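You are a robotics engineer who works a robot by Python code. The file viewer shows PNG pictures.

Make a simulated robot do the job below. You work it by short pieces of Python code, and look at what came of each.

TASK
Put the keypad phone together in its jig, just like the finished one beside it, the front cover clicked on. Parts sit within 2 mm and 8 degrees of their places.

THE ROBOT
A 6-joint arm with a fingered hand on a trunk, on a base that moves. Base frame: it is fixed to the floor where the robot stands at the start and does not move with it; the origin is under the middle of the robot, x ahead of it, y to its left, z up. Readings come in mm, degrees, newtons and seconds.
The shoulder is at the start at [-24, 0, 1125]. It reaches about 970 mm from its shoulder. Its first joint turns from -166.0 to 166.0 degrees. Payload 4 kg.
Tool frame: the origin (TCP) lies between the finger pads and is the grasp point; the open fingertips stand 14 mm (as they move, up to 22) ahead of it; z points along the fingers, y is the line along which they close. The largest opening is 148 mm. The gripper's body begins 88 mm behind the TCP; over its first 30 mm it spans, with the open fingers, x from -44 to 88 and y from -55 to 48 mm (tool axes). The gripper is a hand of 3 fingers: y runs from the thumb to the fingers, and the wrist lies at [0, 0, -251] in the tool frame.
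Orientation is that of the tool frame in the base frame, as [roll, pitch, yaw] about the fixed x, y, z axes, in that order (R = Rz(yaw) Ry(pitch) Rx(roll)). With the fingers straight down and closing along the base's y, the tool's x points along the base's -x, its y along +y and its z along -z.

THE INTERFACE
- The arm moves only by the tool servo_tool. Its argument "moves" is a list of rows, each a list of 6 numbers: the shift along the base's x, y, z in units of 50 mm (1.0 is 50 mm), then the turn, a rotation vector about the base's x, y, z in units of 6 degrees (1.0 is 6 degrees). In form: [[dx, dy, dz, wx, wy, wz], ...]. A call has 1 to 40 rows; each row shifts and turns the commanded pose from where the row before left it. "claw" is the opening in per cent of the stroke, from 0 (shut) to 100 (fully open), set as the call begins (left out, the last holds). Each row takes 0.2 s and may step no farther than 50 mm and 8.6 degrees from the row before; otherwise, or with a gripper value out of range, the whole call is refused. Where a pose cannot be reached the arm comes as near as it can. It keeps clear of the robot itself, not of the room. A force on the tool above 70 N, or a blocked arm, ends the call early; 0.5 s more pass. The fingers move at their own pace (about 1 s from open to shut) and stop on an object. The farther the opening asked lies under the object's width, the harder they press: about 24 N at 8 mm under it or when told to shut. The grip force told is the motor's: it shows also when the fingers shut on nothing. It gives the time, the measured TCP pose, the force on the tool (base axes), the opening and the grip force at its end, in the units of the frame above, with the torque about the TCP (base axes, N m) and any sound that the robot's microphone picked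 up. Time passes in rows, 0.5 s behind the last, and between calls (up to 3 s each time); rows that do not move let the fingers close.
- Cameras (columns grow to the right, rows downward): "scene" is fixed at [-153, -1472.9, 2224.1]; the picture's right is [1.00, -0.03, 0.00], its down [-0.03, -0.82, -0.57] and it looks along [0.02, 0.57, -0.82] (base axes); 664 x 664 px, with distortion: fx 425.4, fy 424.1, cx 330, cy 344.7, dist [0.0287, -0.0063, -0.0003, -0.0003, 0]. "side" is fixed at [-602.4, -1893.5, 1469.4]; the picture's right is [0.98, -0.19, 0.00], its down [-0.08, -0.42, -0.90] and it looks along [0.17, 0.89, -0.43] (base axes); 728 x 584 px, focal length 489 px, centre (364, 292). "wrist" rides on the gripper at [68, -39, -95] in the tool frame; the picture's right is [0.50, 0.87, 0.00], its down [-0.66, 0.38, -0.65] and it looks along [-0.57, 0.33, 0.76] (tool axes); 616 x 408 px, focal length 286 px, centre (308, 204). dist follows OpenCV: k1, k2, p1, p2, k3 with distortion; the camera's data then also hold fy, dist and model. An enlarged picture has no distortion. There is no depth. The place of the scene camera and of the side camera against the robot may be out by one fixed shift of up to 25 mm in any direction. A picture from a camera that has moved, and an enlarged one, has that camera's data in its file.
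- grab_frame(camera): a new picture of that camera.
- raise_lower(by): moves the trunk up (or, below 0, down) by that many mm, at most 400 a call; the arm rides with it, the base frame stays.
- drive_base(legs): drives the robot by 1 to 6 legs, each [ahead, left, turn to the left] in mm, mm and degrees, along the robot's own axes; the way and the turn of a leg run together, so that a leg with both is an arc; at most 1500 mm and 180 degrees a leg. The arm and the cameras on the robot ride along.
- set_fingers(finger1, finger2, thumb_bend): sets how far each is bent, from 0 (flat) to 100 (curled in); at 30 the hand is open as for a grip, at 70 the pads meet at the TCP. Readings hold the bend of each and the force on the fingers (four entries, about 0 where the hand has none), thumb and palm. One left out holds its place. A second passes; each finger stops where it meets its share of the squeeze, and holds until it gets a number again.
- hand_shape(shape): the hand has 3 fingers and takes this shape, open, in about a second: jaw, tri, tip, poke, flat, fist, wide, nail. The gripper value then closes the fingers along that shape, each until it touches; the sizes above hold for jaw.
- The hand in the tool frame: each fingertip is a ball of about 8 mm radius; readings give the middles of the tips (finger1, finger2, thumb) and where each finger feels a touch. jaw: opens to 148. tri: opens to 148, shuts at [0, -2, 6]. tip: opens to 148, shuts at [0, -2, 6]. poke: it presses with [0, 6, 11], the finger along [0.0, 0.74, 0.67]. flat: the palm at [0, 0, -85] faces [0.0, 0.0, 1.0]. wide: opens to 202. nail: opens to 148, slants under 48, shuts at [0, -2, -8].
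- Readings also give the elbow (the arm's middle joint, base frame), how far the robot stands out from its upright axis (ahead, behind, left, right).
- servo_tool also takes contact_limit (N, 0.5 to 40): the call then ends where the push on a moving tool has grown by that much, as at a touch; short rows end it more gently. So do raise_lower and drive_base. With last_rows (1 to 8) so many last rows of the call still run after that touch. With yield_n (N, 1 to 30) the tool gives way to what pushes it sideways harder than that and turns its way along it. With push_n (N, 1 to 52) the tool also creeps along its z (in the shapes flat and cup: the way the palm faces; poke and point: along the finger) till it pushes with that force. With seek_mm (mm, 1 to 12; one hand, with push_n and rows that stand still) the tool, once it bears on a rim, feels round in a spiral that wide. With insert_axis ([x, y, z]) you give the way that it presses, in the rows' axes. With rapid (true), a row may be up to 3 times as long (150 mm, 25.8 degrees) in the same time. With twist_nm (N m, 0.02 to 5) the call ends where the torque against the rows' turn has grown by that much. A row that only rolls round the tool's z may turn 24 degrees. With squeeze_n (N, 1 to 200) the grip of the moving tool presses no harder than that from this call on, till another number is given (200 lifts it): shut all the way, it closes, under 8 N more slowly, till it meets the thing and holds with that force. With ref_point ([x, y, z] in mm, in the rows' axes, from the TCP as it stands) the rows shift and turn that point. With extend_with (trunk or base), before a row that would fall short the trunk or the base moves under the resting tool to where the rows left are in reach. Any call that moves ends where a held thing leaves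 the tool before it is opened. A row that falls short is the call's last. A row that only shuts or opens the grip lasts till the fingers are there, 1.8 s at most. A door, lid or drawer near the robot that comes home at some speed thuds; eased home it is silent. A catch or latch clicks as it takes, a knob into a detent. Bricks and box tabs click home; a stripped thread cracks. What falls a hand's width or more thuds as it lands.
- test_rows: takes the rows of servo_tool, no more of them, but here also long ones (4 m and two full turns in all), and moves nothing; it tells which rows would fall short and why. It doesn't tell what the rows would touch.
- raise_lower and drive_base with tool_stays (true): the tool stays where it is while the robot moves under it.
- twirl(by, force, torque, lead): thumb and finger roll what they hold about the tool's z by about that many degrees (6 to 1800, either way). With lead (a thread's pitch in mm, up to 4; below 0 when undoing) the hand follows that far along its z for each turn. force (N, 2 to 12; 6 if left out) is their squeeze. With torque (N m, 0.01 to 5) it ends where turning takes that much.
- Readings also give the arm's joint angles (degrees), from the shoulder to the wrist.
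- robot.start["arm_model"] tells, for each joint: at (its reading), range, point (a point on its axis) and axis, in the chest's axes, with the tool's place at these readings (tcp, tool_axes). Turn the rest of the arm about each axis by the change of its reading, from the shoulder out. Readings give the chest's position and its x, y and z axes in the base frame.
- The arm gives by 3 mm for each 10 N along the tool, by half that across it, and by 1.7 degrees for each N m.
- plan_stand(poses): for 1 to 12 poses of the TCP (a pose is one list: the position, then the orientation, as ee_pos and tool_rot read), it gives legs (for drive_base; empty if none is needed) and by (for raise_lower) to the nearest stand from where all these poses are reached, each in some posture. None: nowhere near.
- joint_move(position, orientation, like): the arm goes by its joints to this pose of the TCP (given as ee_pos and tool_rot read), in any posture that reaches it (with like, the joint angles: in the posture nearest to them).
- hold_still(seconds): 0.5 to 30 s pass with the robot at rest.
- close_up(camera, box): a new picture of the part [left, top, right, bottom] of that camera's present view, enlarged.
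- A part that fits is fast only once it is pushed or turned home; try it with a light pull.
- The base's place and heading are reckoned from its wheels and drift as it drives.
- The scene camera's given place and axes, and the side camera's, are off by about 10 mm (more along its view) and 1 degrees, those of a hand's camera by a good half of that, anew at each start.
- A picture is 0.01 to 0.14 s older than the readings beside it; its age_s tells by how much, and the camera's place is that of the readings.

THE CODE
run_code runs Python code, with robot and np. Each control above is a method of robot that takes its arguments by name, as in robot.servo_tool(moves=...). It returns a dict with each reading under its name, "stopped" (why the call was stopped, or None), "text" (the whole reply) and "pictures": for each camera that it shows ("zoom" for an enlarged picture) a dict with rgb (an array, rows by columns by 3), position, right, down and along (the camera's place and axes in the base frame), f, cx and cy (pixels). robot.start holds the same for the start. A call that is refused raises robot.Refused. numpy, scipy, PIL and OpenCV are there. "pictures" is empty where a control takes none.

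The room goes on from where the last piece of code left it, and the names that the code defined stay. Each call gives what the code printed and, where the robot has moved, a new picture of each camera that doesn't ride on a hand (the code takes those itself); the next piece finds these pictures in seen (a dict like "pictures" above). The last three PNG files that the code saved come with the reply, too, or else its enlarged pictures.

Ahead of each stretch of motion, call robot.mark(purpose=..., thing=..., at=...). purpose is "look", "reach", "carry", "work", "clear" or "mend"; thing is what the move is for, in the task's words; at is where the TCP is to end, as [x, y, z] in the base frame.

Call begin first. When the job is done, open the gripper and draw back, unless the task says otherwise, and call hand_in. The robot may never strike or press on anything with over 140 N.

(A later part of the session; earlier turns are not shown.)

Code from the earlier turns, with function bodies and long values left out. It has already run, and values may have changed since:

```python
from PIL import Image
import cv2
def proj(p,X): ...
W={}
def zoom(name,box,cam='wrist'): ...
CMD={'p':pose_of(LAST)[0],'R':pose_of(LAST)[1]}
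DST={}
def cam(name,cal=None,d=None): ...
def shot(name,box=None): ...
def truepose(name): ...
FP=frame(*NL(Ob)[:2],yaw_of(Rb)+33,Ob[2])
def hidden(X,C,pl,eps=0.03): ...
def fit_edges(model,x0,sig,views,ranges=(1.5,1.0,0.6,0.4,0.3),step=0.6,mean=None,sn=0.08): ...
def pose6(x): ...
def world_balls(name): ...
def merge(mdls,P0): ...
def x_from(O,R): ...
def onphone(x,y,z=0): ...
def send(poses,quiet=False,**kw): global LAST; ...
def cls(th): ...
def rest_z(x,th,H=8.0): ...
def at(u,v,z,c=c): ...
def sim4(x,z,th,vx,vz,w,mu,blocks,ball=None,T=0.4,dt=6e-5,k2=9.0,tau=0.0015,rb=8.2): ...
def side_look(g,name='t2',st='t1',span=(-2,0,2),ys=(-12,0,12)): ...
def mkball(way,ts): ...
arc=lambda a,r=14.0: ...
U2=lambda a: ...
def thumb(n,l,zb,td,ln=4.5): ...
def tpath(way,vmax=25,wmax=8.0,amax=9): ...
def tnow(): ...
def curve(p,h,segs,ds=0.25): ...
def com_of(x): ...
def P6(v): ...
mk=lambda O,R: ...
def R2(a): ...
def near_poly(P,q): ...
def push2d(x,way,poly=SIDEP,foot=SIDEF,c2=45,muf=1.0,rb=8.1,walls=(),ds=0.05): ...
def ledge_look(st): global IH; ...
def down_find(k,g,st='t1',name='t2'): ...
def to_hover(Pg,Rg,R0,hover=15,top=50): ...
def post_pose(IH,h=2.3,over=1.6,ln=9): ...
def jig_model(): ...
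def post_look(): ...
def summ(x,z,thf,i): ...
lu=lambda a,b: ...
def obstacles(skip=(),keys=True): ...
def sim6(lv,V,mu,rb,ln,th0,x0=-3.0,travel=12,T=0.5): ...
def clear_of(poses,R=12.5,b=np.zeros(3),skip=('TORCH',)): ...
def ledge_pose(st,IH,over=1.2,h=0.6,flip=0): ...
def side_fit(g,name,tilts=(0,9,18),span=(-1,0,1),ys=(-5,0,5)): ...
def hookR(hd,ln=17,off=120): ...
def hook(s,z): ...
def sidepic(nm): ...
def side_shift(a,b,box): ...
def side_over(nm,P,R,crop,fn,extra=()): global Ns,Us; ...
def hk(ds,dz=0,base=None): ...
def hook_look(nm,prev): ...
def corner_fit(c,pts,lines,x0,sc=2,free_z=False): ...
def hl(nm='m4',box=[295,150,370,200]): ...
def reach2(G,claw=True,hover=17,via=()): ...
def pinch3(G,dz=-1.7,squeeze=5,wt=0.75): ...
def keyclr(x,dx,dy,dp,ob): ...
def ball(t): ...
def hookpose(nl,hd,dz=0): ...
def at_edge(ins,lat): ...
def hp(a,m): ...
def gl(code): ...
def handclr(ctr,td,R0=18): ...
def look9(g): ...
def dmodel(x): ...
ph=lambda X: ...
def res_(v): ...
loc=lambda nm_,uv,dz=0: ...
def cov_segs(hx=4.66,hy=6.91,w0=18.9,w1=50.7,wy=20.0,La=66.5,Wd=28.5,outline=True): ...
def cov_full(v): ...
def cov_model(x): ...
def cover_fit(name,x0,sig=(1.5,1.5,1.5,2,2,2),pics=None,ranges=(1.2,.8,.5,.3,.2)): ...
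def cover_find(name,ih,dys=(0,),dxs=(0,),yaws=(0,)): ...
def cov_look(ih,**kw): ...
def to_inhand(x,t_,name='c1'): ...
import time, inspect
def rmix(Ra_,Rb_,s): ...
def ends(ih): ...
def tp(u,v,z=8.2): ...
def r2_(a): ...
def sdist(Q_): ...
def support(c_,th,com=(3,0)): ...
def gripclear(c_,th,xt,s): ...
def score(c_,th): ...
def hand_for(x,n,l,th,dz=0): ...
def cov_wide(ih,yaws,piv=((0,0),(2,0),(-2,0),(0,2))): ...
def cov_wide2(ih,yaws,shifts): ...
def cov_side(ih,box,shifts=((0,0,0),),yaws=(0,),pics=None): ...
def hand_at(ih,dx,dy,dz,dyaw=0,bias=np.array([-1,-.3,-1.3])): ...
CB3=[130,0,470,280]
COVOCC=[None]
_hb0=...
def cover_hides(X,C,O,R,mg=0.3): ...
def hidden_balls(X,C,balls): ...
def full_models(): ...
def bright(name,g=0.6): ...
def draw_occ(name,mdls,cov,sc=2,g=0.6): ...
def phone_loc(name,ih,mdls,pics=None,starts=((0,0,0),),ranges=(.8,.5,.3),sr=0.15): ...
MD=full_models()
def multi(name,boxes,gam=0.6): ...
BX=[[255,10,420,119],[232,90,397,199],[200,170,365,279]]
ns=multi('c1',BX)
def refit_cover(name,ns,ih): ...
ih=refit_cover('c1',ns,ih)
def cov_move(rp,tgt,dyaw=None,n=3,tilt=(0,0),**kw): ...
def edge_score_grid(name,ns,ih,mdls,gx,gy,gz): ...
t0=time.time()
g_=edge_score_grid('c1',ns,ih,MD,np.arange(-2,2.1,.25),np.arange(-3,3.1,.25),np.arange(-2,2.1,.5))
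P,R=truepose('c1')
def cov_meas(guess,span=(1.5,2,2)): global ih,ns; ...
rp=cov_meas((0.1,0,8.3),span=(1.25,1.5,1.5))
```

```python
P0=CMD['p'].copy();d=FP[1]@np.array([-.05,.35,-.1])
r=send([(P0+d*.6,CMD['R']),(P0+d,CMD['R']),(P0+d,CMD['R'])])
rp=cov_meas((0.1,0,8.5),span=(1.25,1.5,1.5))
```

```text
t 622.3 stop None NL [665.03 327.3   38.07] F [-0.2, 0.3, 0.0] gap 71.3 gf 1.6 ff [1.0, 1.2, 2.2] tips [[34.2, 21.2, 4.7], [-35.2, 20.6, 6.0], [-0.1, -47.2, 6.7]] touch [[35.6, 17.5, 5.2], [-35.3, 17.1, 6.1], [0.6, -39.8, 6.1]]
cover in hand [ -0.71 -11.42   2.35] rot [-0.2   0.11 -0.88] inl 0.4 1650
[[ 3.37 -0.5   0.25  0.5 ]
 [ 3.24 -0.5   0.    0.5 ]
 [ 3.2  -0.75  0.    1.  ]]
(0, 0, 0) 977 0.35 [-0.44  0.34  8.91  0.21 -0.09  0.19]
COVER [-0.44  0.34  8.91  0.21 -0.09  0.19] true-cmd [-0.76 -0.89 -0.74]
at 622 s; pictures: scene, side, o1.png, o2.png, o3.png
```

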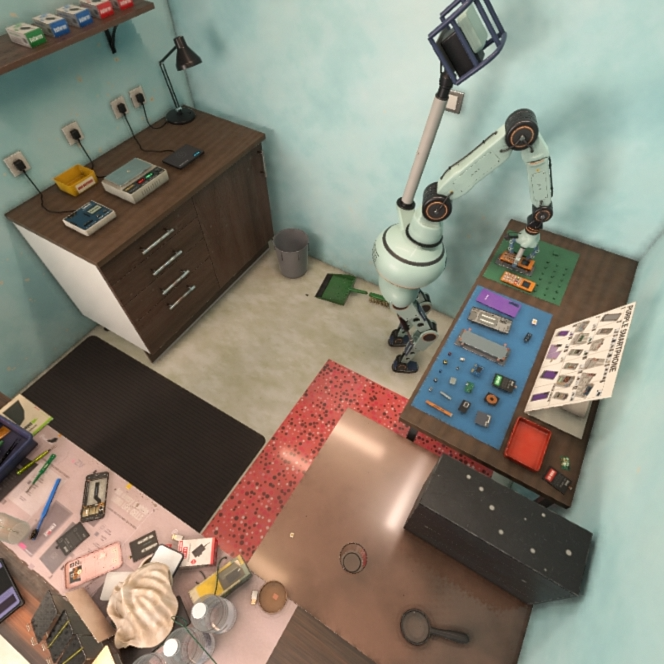

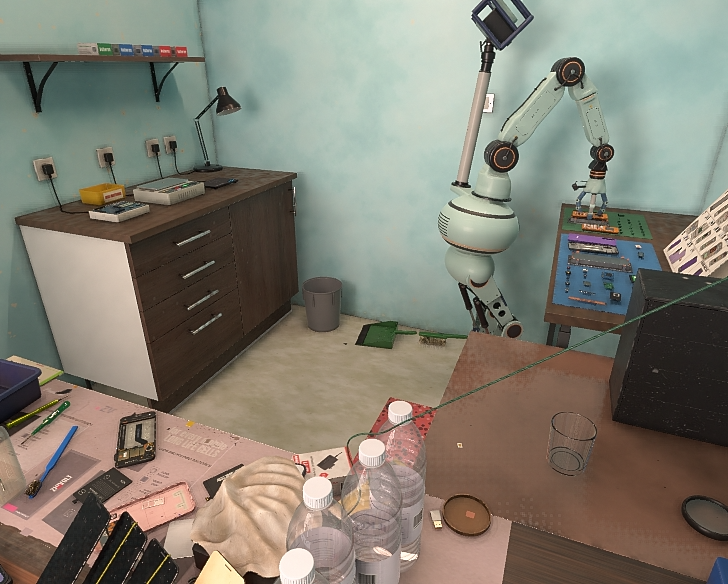

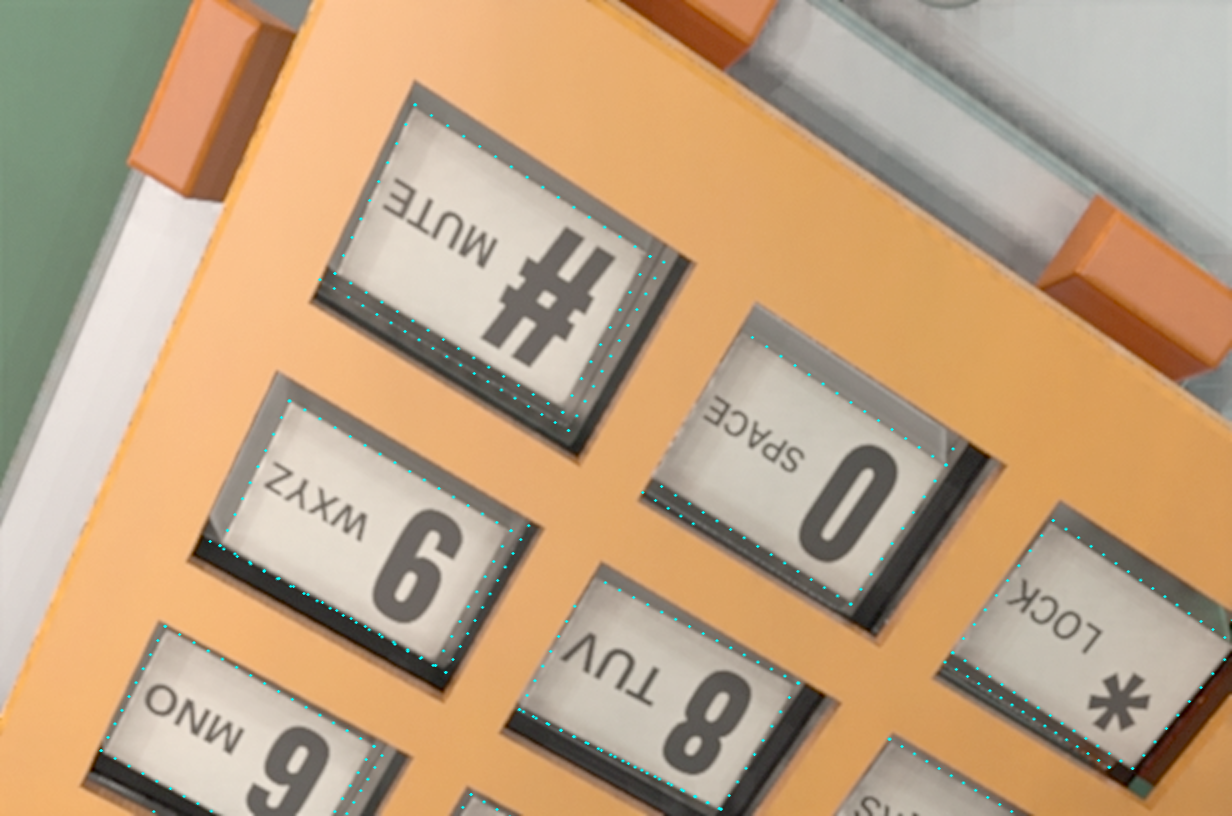

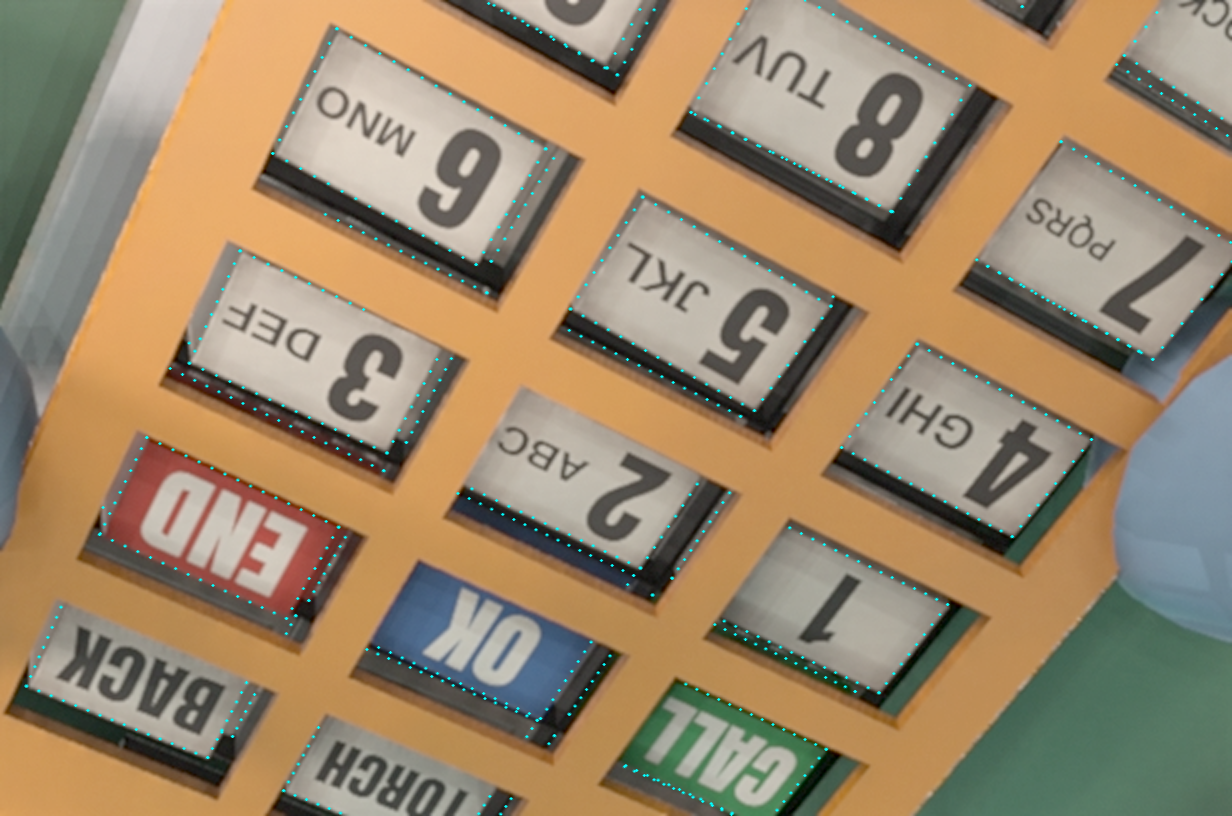

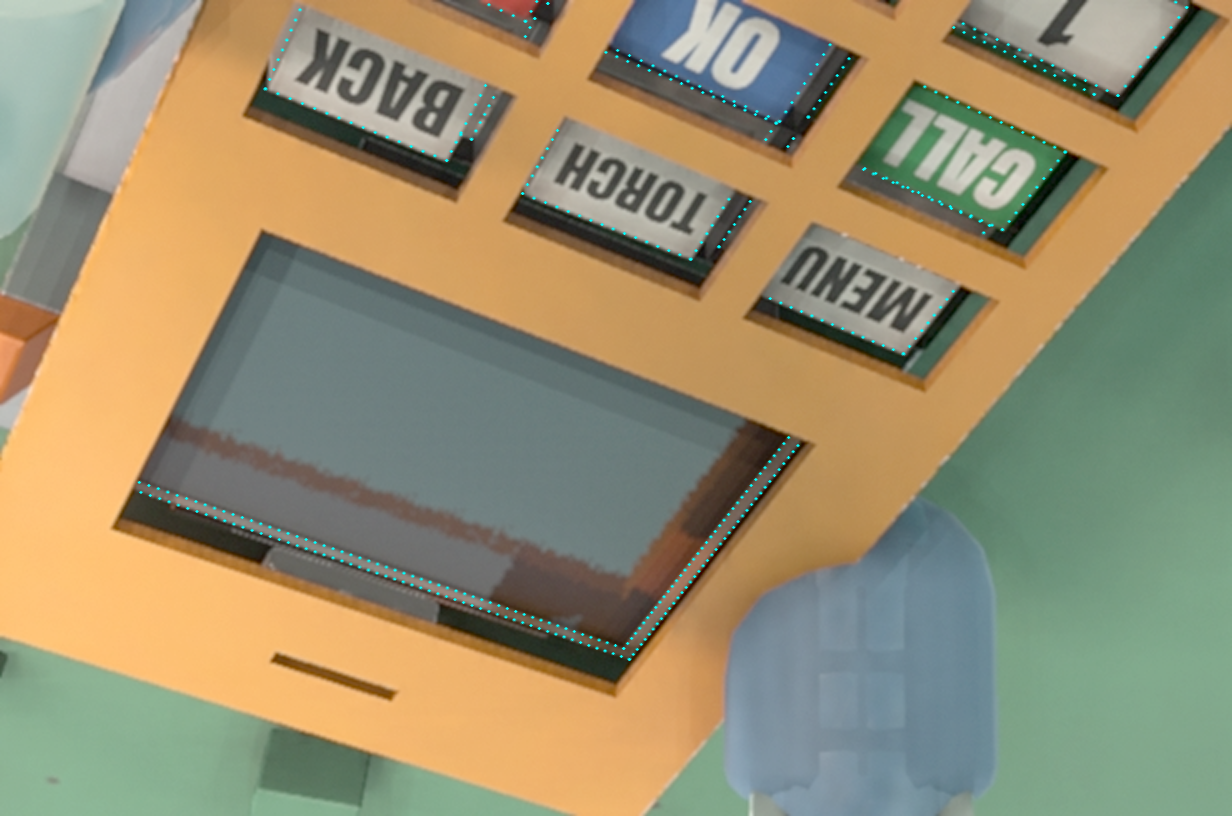

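```python
P0=CMD['p'].copy();d=np.array([-.1,-.1,-1.9])
r=send([(P0+d*s,CMD['R']) for s in (.35,.7,1,1)],contact_limit=2.5)
rp=cov_meas((-0.15,.4,6.5),span=(1.25,1.5,1.5))
```

```text
t 623.3 stop None NL [666.46 326.2   37.27] F [0.3, -0.4, -0.3] gap 71.3 gf 1.6 ff [1.0, 1.3, 2.2] tips [[34.2, 21.2, 4.7], [-35.2, 20.6, 6.0], [-0.1, -47.2, 6.7]] touch [[34.7, 17.9, 4.8], [-34.3, 17.9, 5.8], [-0.2, -40.2, 5.5]]
cover in hand [ -0.71 -11.43   2.33] rot [-0.18  0.13 -0.9 ] inl 0.4 1654
[[3.79 0.5  0.25 1.  ]
 [3.76 0.75 0.5  0.5 ]
 [3.71 0.5  0.5  1.  ]]
(0, 0, 0) 860 0.36 [ 0.58  0.95  7.14  0.17 -0.19  0.21]
COVER [ 0.58  0.95  7.14  0.17 -0.19  0.21] true-cmd [ 0.53 -0.83 -0.63]
at 623 s; pictures: scene, side, o1.png, o2.png, o3.png
```

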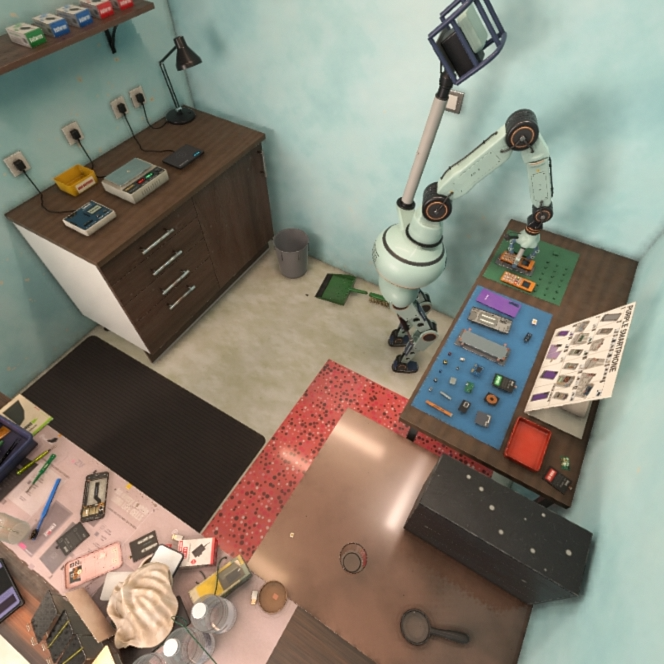

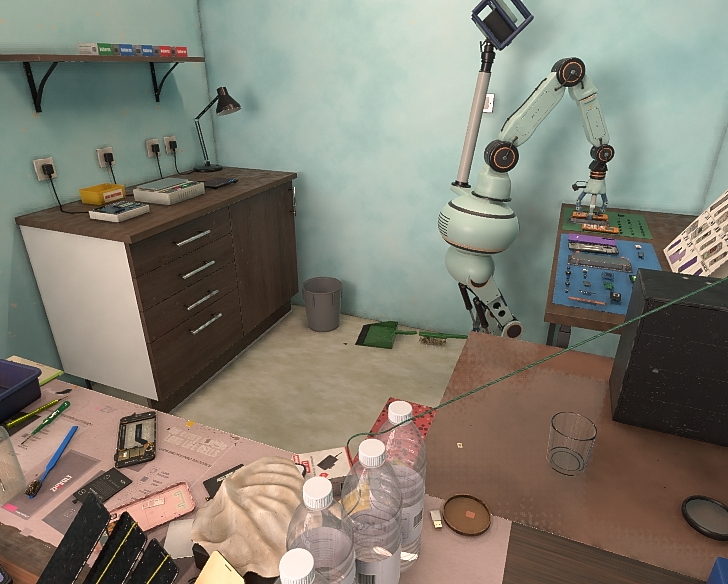

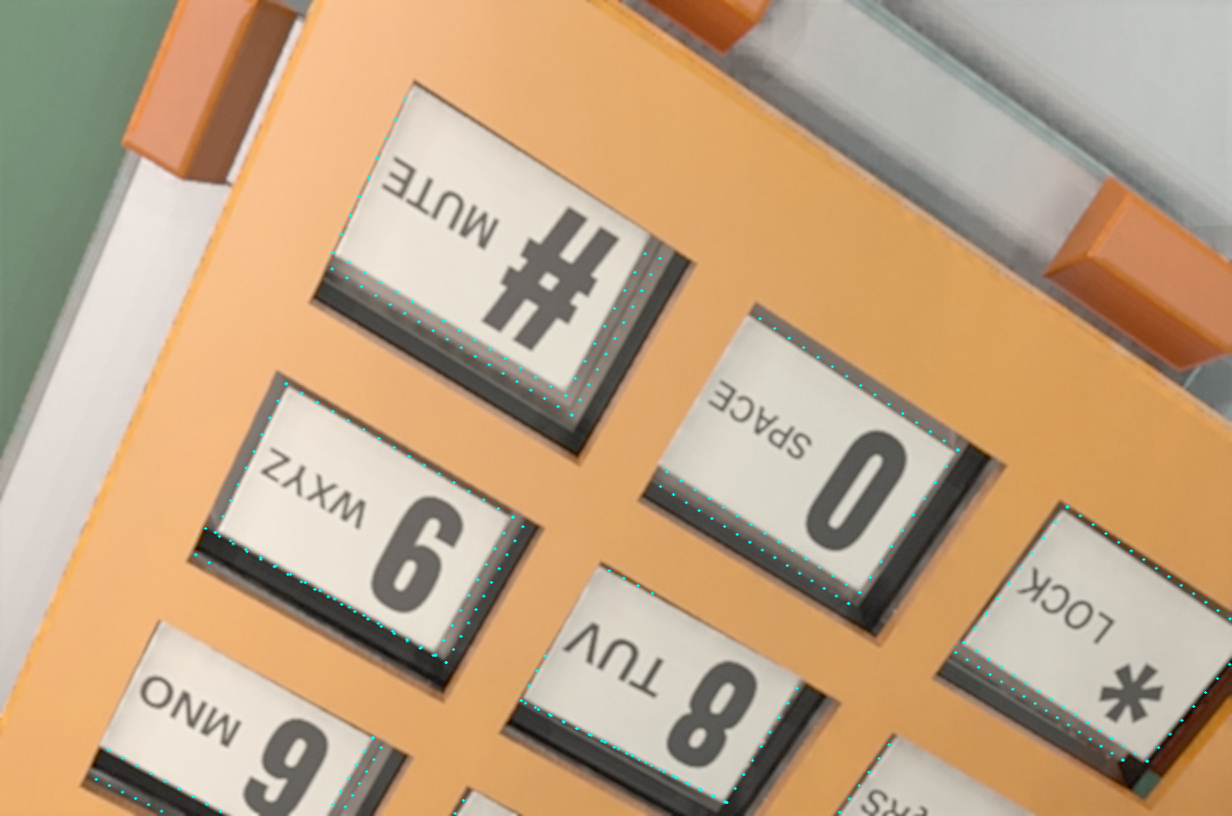

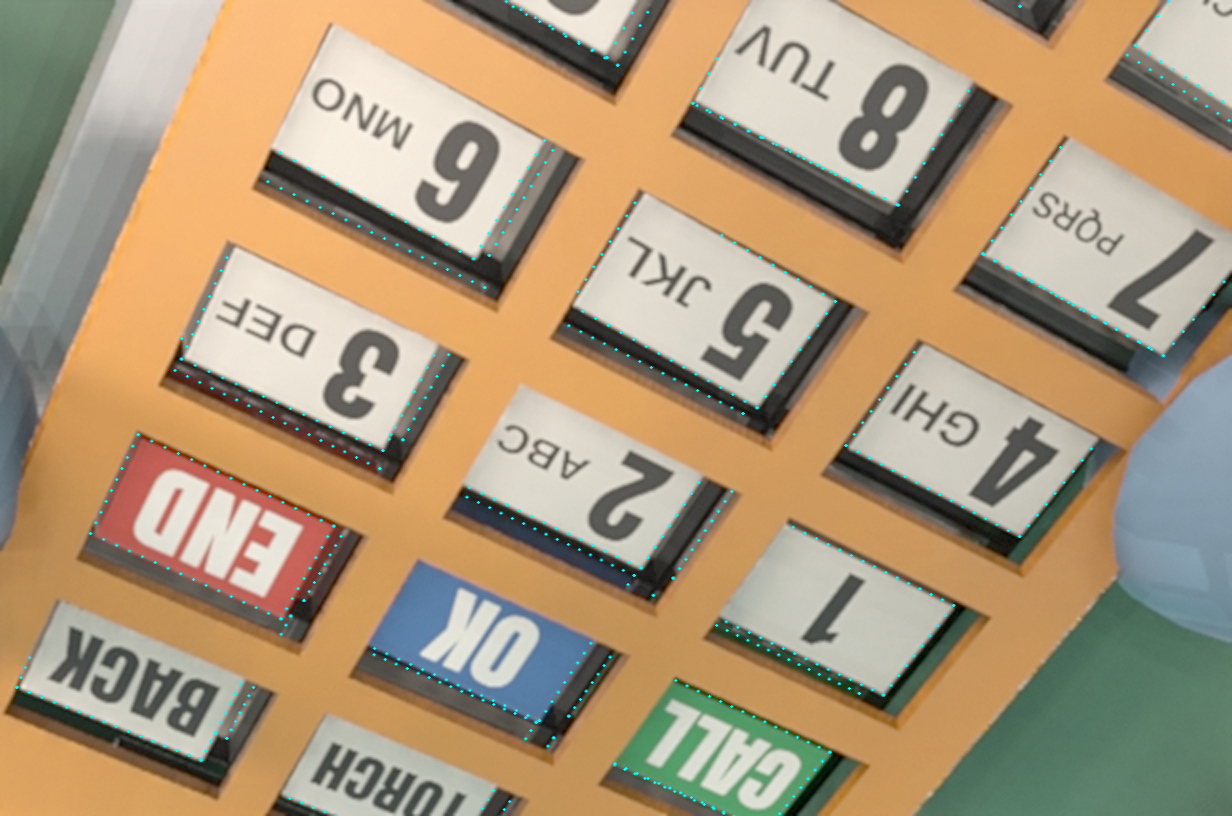

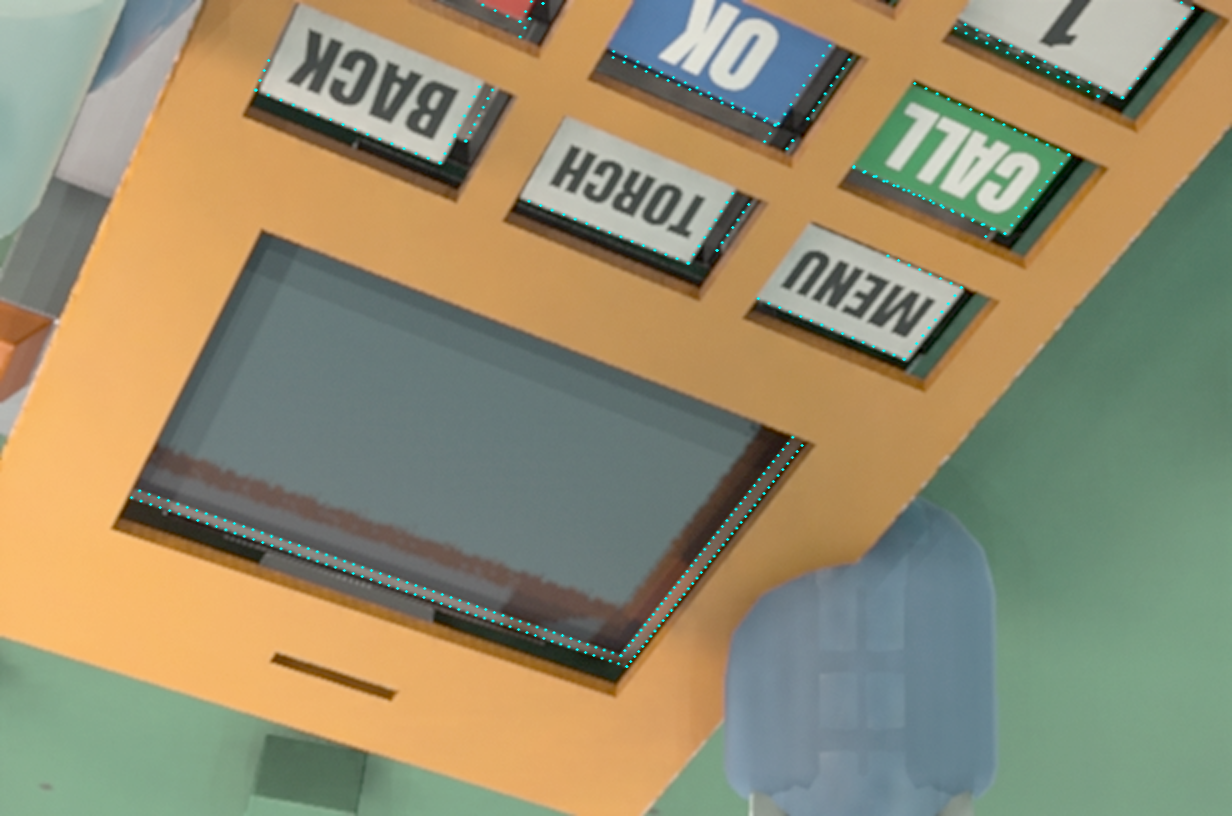

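```python
P0=CMD['p'].copy();d=np.array([-.5,-.1,0.1])
r=send([(P0+d*s,CMD['R']) for s in (.6,1,1)])
rp=cov_meas((0.1,.5,7),span=(1.25,1.5,1.5))
```

```text
t 624.0 stop None NL [664.8  326.56  37.57] F [-0.2, -0.6, 0.0] gap 71.3 gf 1.4 ff [1.0, 1.2, 2.1] tips [[34.2, 21.2, 4.7], [-35.2, 20.6, 6.0], [-0.1, -47.2, 6.7]] touch [[35.5, 17.5, 5.5], [-35.1, 16.9, 6.8], [0.4, -40.0, 6.2]]
cover in hand [ -0.75 -11.4    2.37] rot [-0.13  0.1  -0.85] inl 0.4 1671
[[ 4.1  -0.5  -0.25  0.  ]
 [ 4.09 -0.75 -0.5   0.5 ]
 [ 4.01 -0.75 -0.25  0.5 ]]
(0, 0, 0) 1013 0.35 [-0.45  0.22  7.18 -0.01 -0.15  0.09]
COVER [-0.45  0.22  7.18 -0.01 -0.15  0.09] true-cmd [-0.28 -0.78 -0.67]
at 624 s; pictures: scene, side, o1.png, o2.png, o3.png
```

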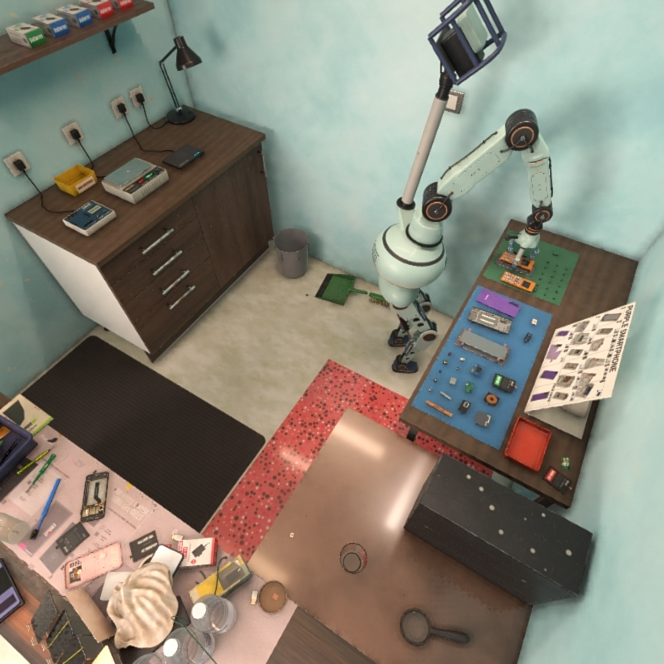

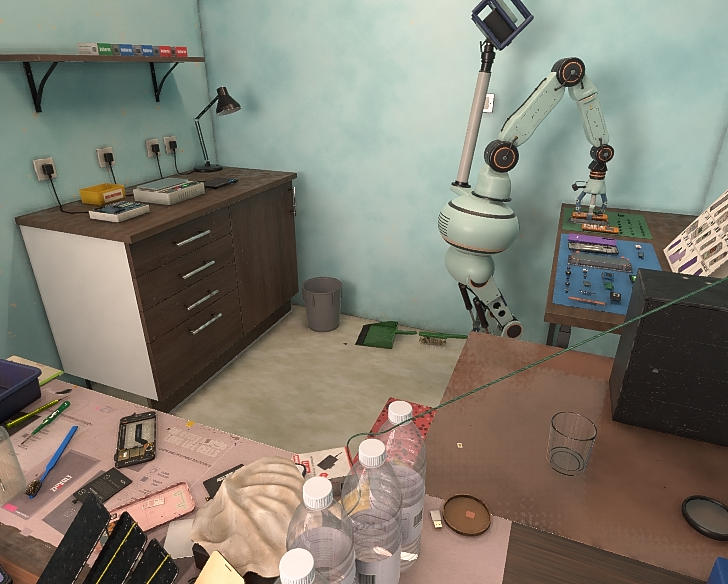

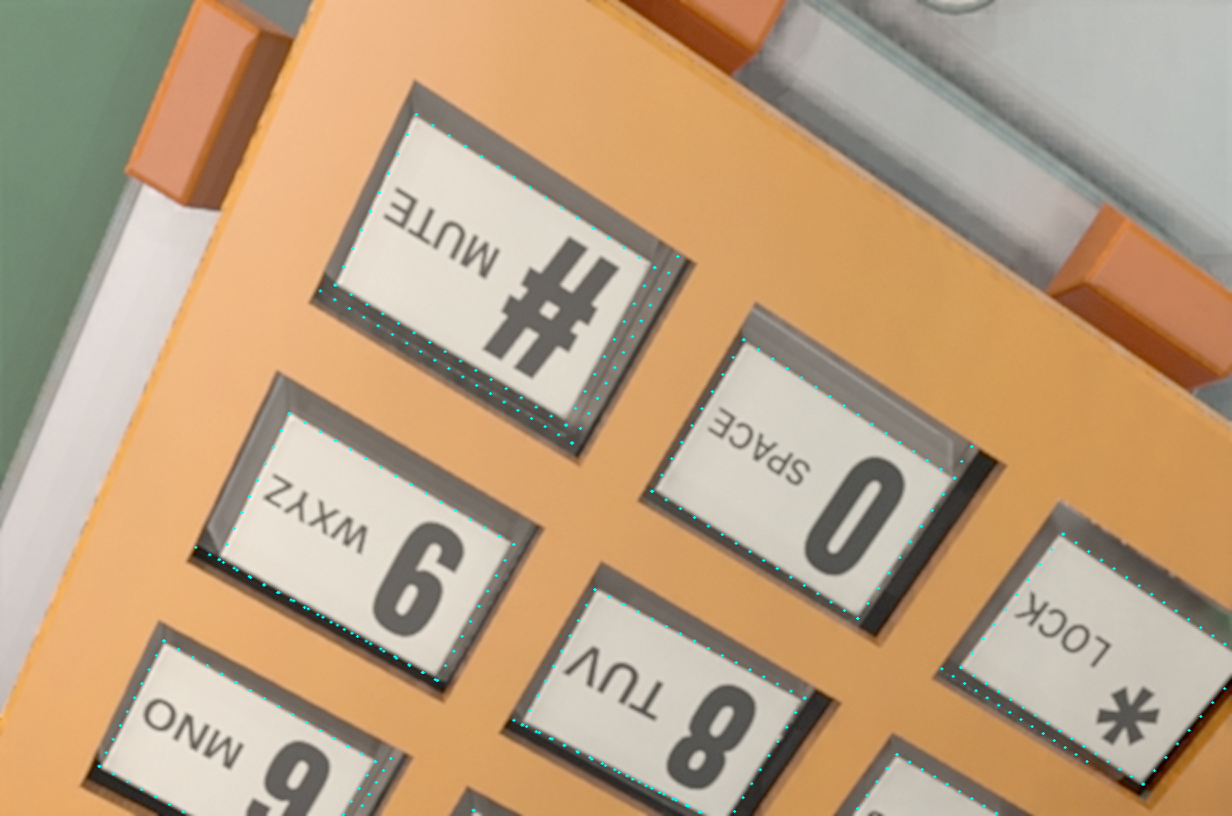

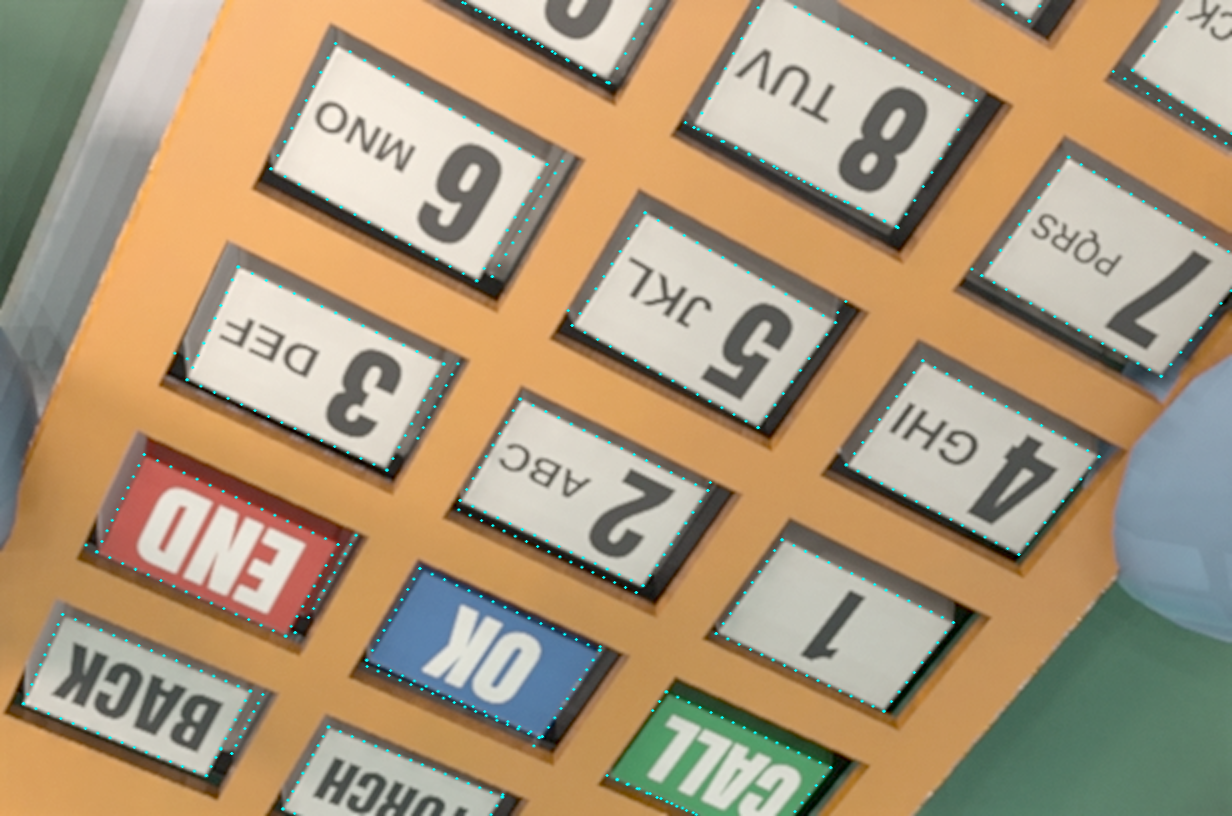

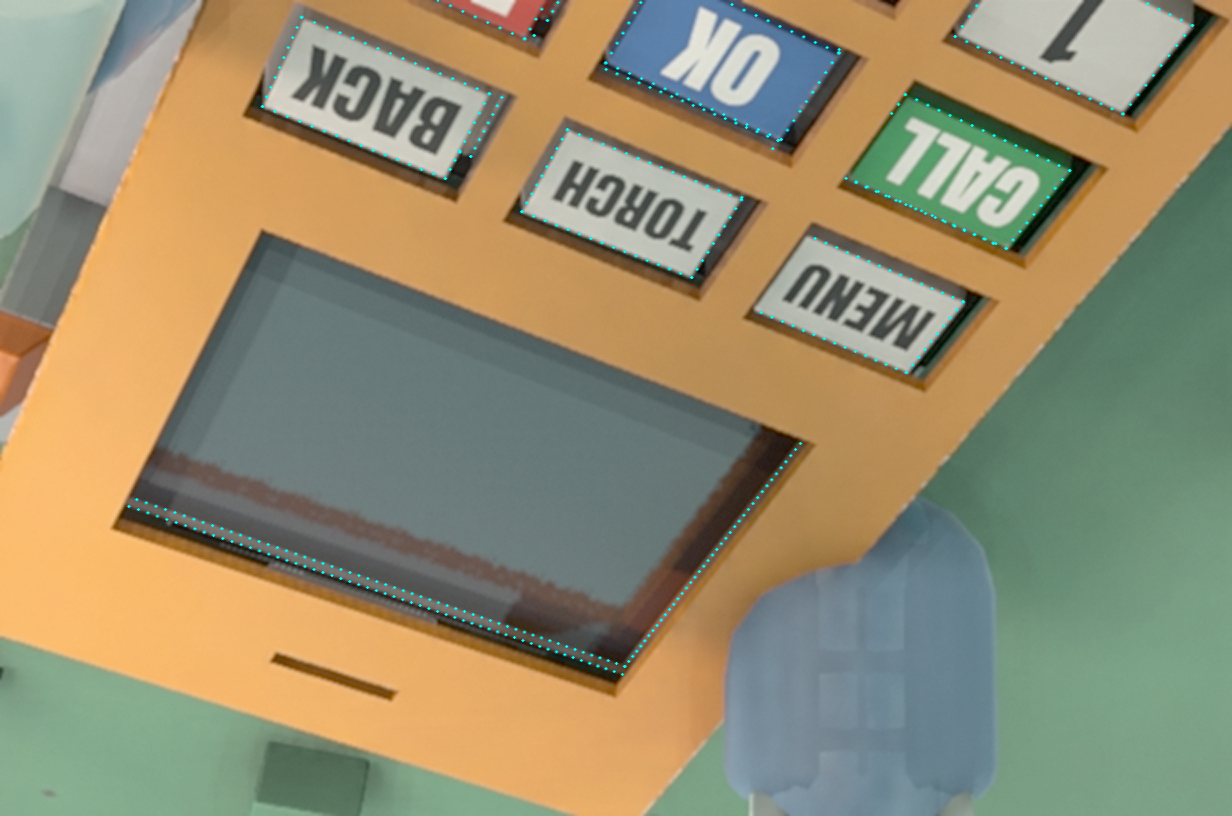

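```python
P0=CMD['p'].copy();d=np.array([0,-.15,-2.4])
r=send([(P0+d*s,CMD['R']) for s in (.35,.7,1,1)],contact_limit=2.5)
rp=cov_meas((-0.1,.3,5),span=(1.25,1.25,1.5))
```

```text
t 625.0 stop None NL [667.45 326.14  34.37] F [-0.8, 0.4, 0.5] gap 71.3 gf 1.7 ff [1.1, 1.2, 2.2] tips [[34.2, 21.2, 4.7], [-35.2, 20.6, 6.0], [-0.1, -47.2, 6.7]] touch [[34.5, 17.5, 4.8], [-34.6, 16.9, 5.3], [-1.0, -39.9, 5.8]]
cover in hand [ -0.73 -11.39   2.36] rot [-0.08  0.09 -0.84] inl 0.4 1671
[[ 3.64  0.    0.    0.  ]
 [ 3.51 -0.25  0.    0.5 ]
 [ 3.49  0.    0.25  0.  ]]
(0, 0, 0) 925 0.38 [-0.24  0.24  5.19 -0.2  -0.08 -0.  ]
COVER [-0.24  0.24  5.19 -0.2  -0.08 -0.  ] true-cmd [-0.05 -0.76 -0.3 ]
at 625 s; pictures: scene, side, o1.png, o2.png, o3.png
```

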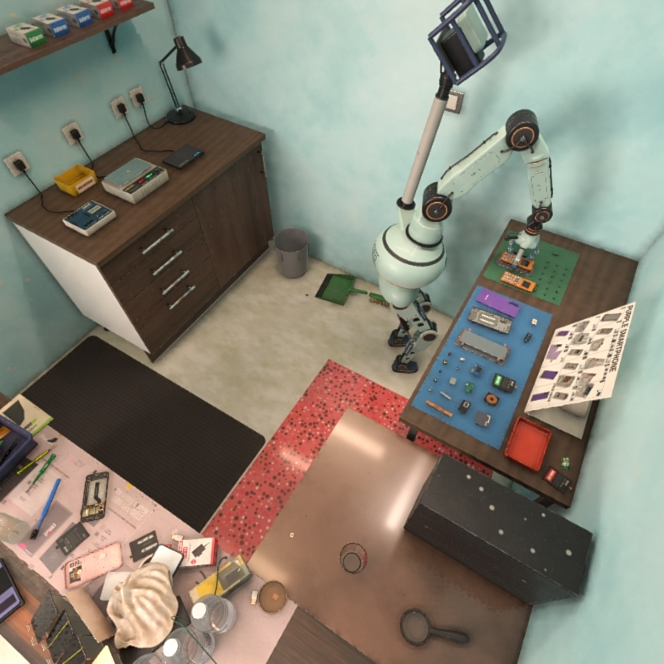

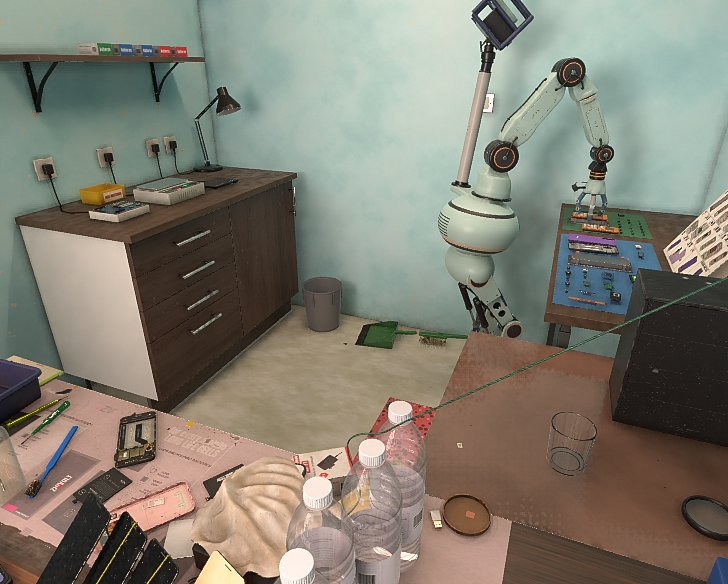

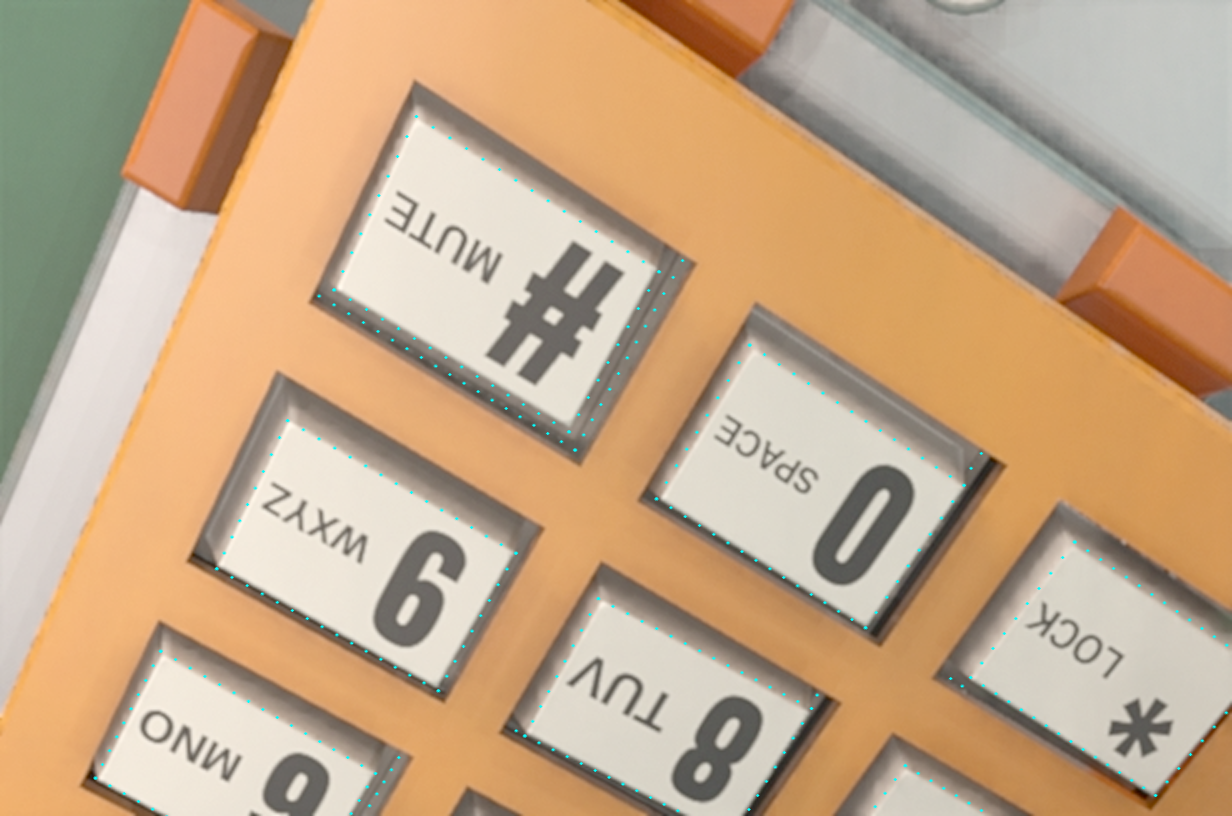

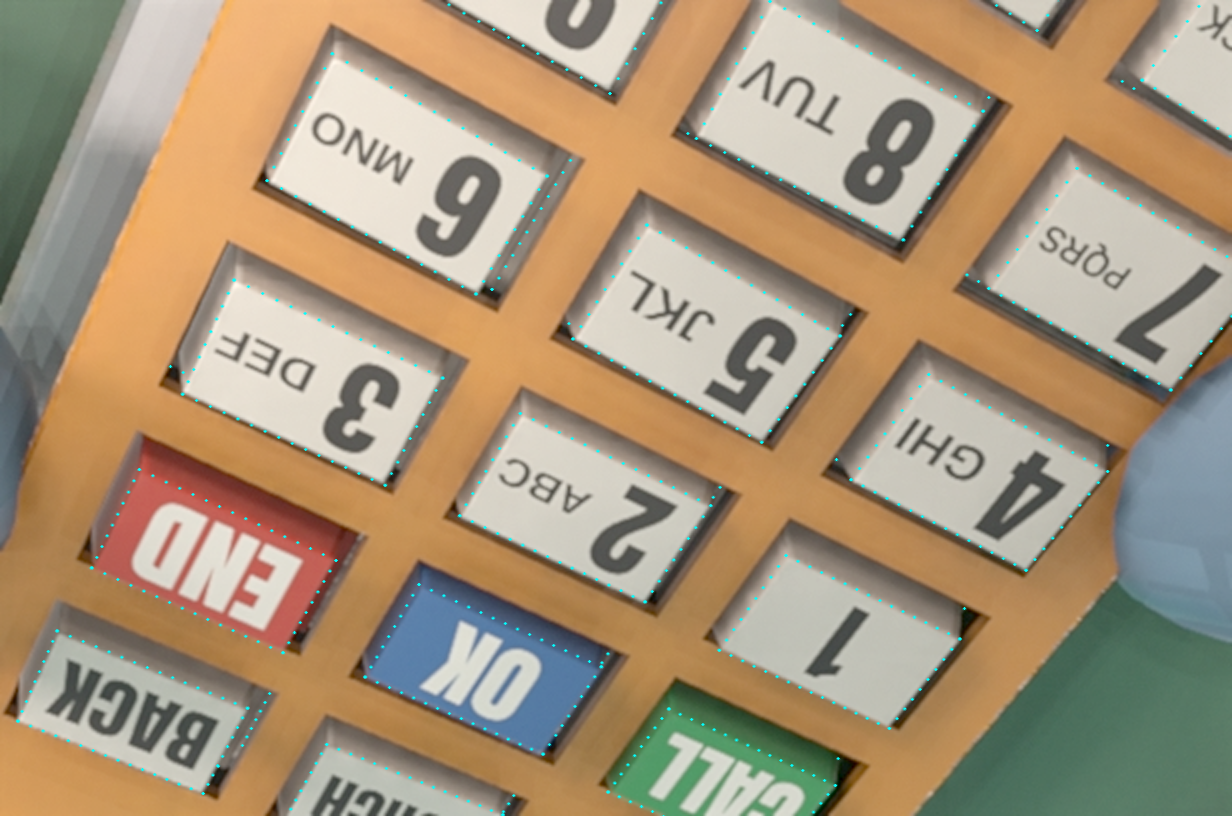

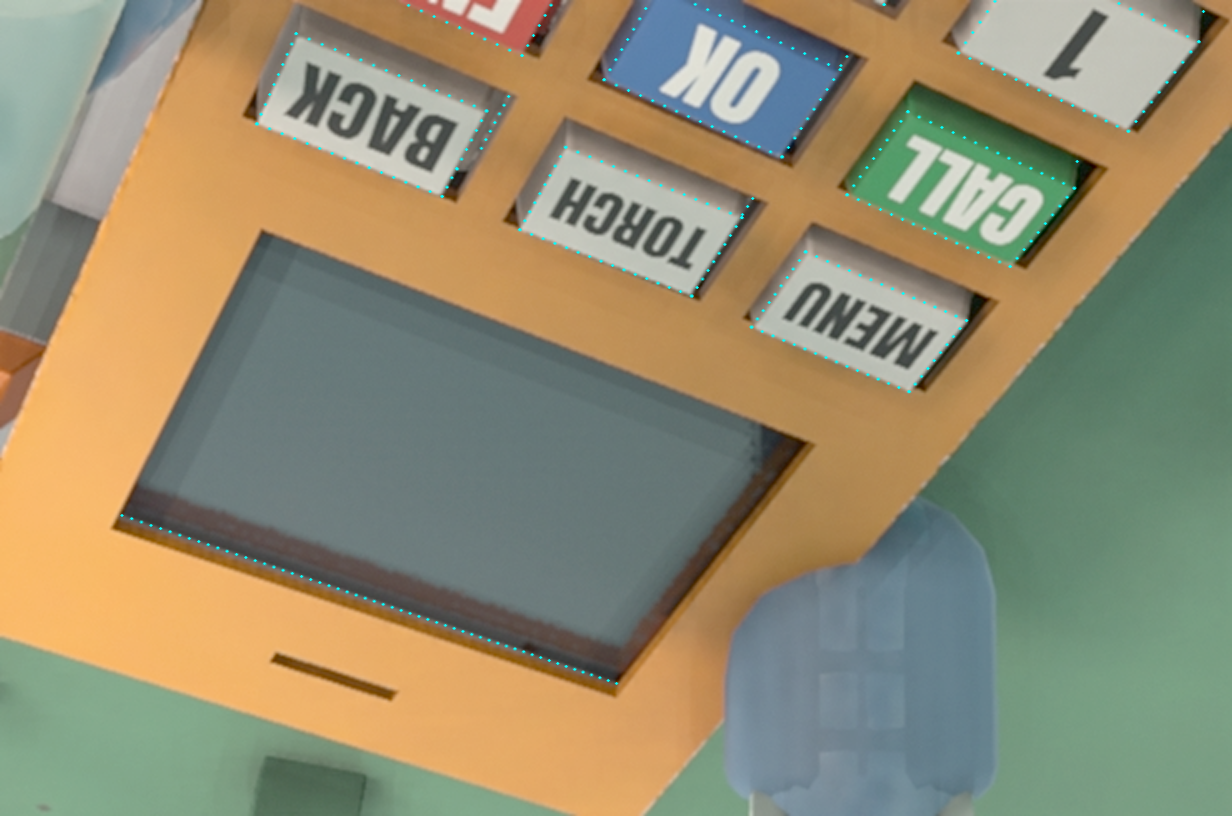

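```python
P0=CMD['p'].copy();d=np.array([0,0,-2.0])
r=send([(P0+d*s,CMD['R']) for s in (.4,.75,1,1,1)],contact_limit=3)
print([l for l in r['text'].split('\n') if 'sound' in l.lower() or 'click' in l.lower()])
rp=cov_meas((-0.1,.2,4),span=(1,1,1.5))
p=zoom('s1',[570,195,625,237],'side');Image.fromarray(p['rgb']).save('o1.png')
```

```text
t 626.2 stop None NL [666.11 327.29  33.17] F [-0.33, -0.13, 1.96] gap 71.3 gf 1.6 ff [1.0, 1.2, 2.3] tips [[34.2, 21.2, 4.7], [-35.2, 20.6, 6.0], [0.2, -46.0, 5.9]] touch [[34.5, 17.1, 5.0], [-36.1, 17.2, 6.0], [0.3, -39.8, 6.3]]
[]
cover in hand [ -0.73 -11.4    1.7 ] rot [-0.11  0.09 -0.84] inl 0.36 1507
[[ 3.27  0.    0.25 -0.5 ]
 [ 3.15 -0.25  0.    0.  ]
 [ 3.1   0.25  0.25 -1.  ]]
(0, 0, 0) 870 0.37 [-0.25  0.25  3.7  -0.07  0.13  0.06]
COVER [-0.25  0.25  3.7  -0.07  0.13  0.06] true-cmd [-0.06 -0.74 -0.44]
at 626 s; pictures: scene, side, o2.png, o3.png, o1.png
```

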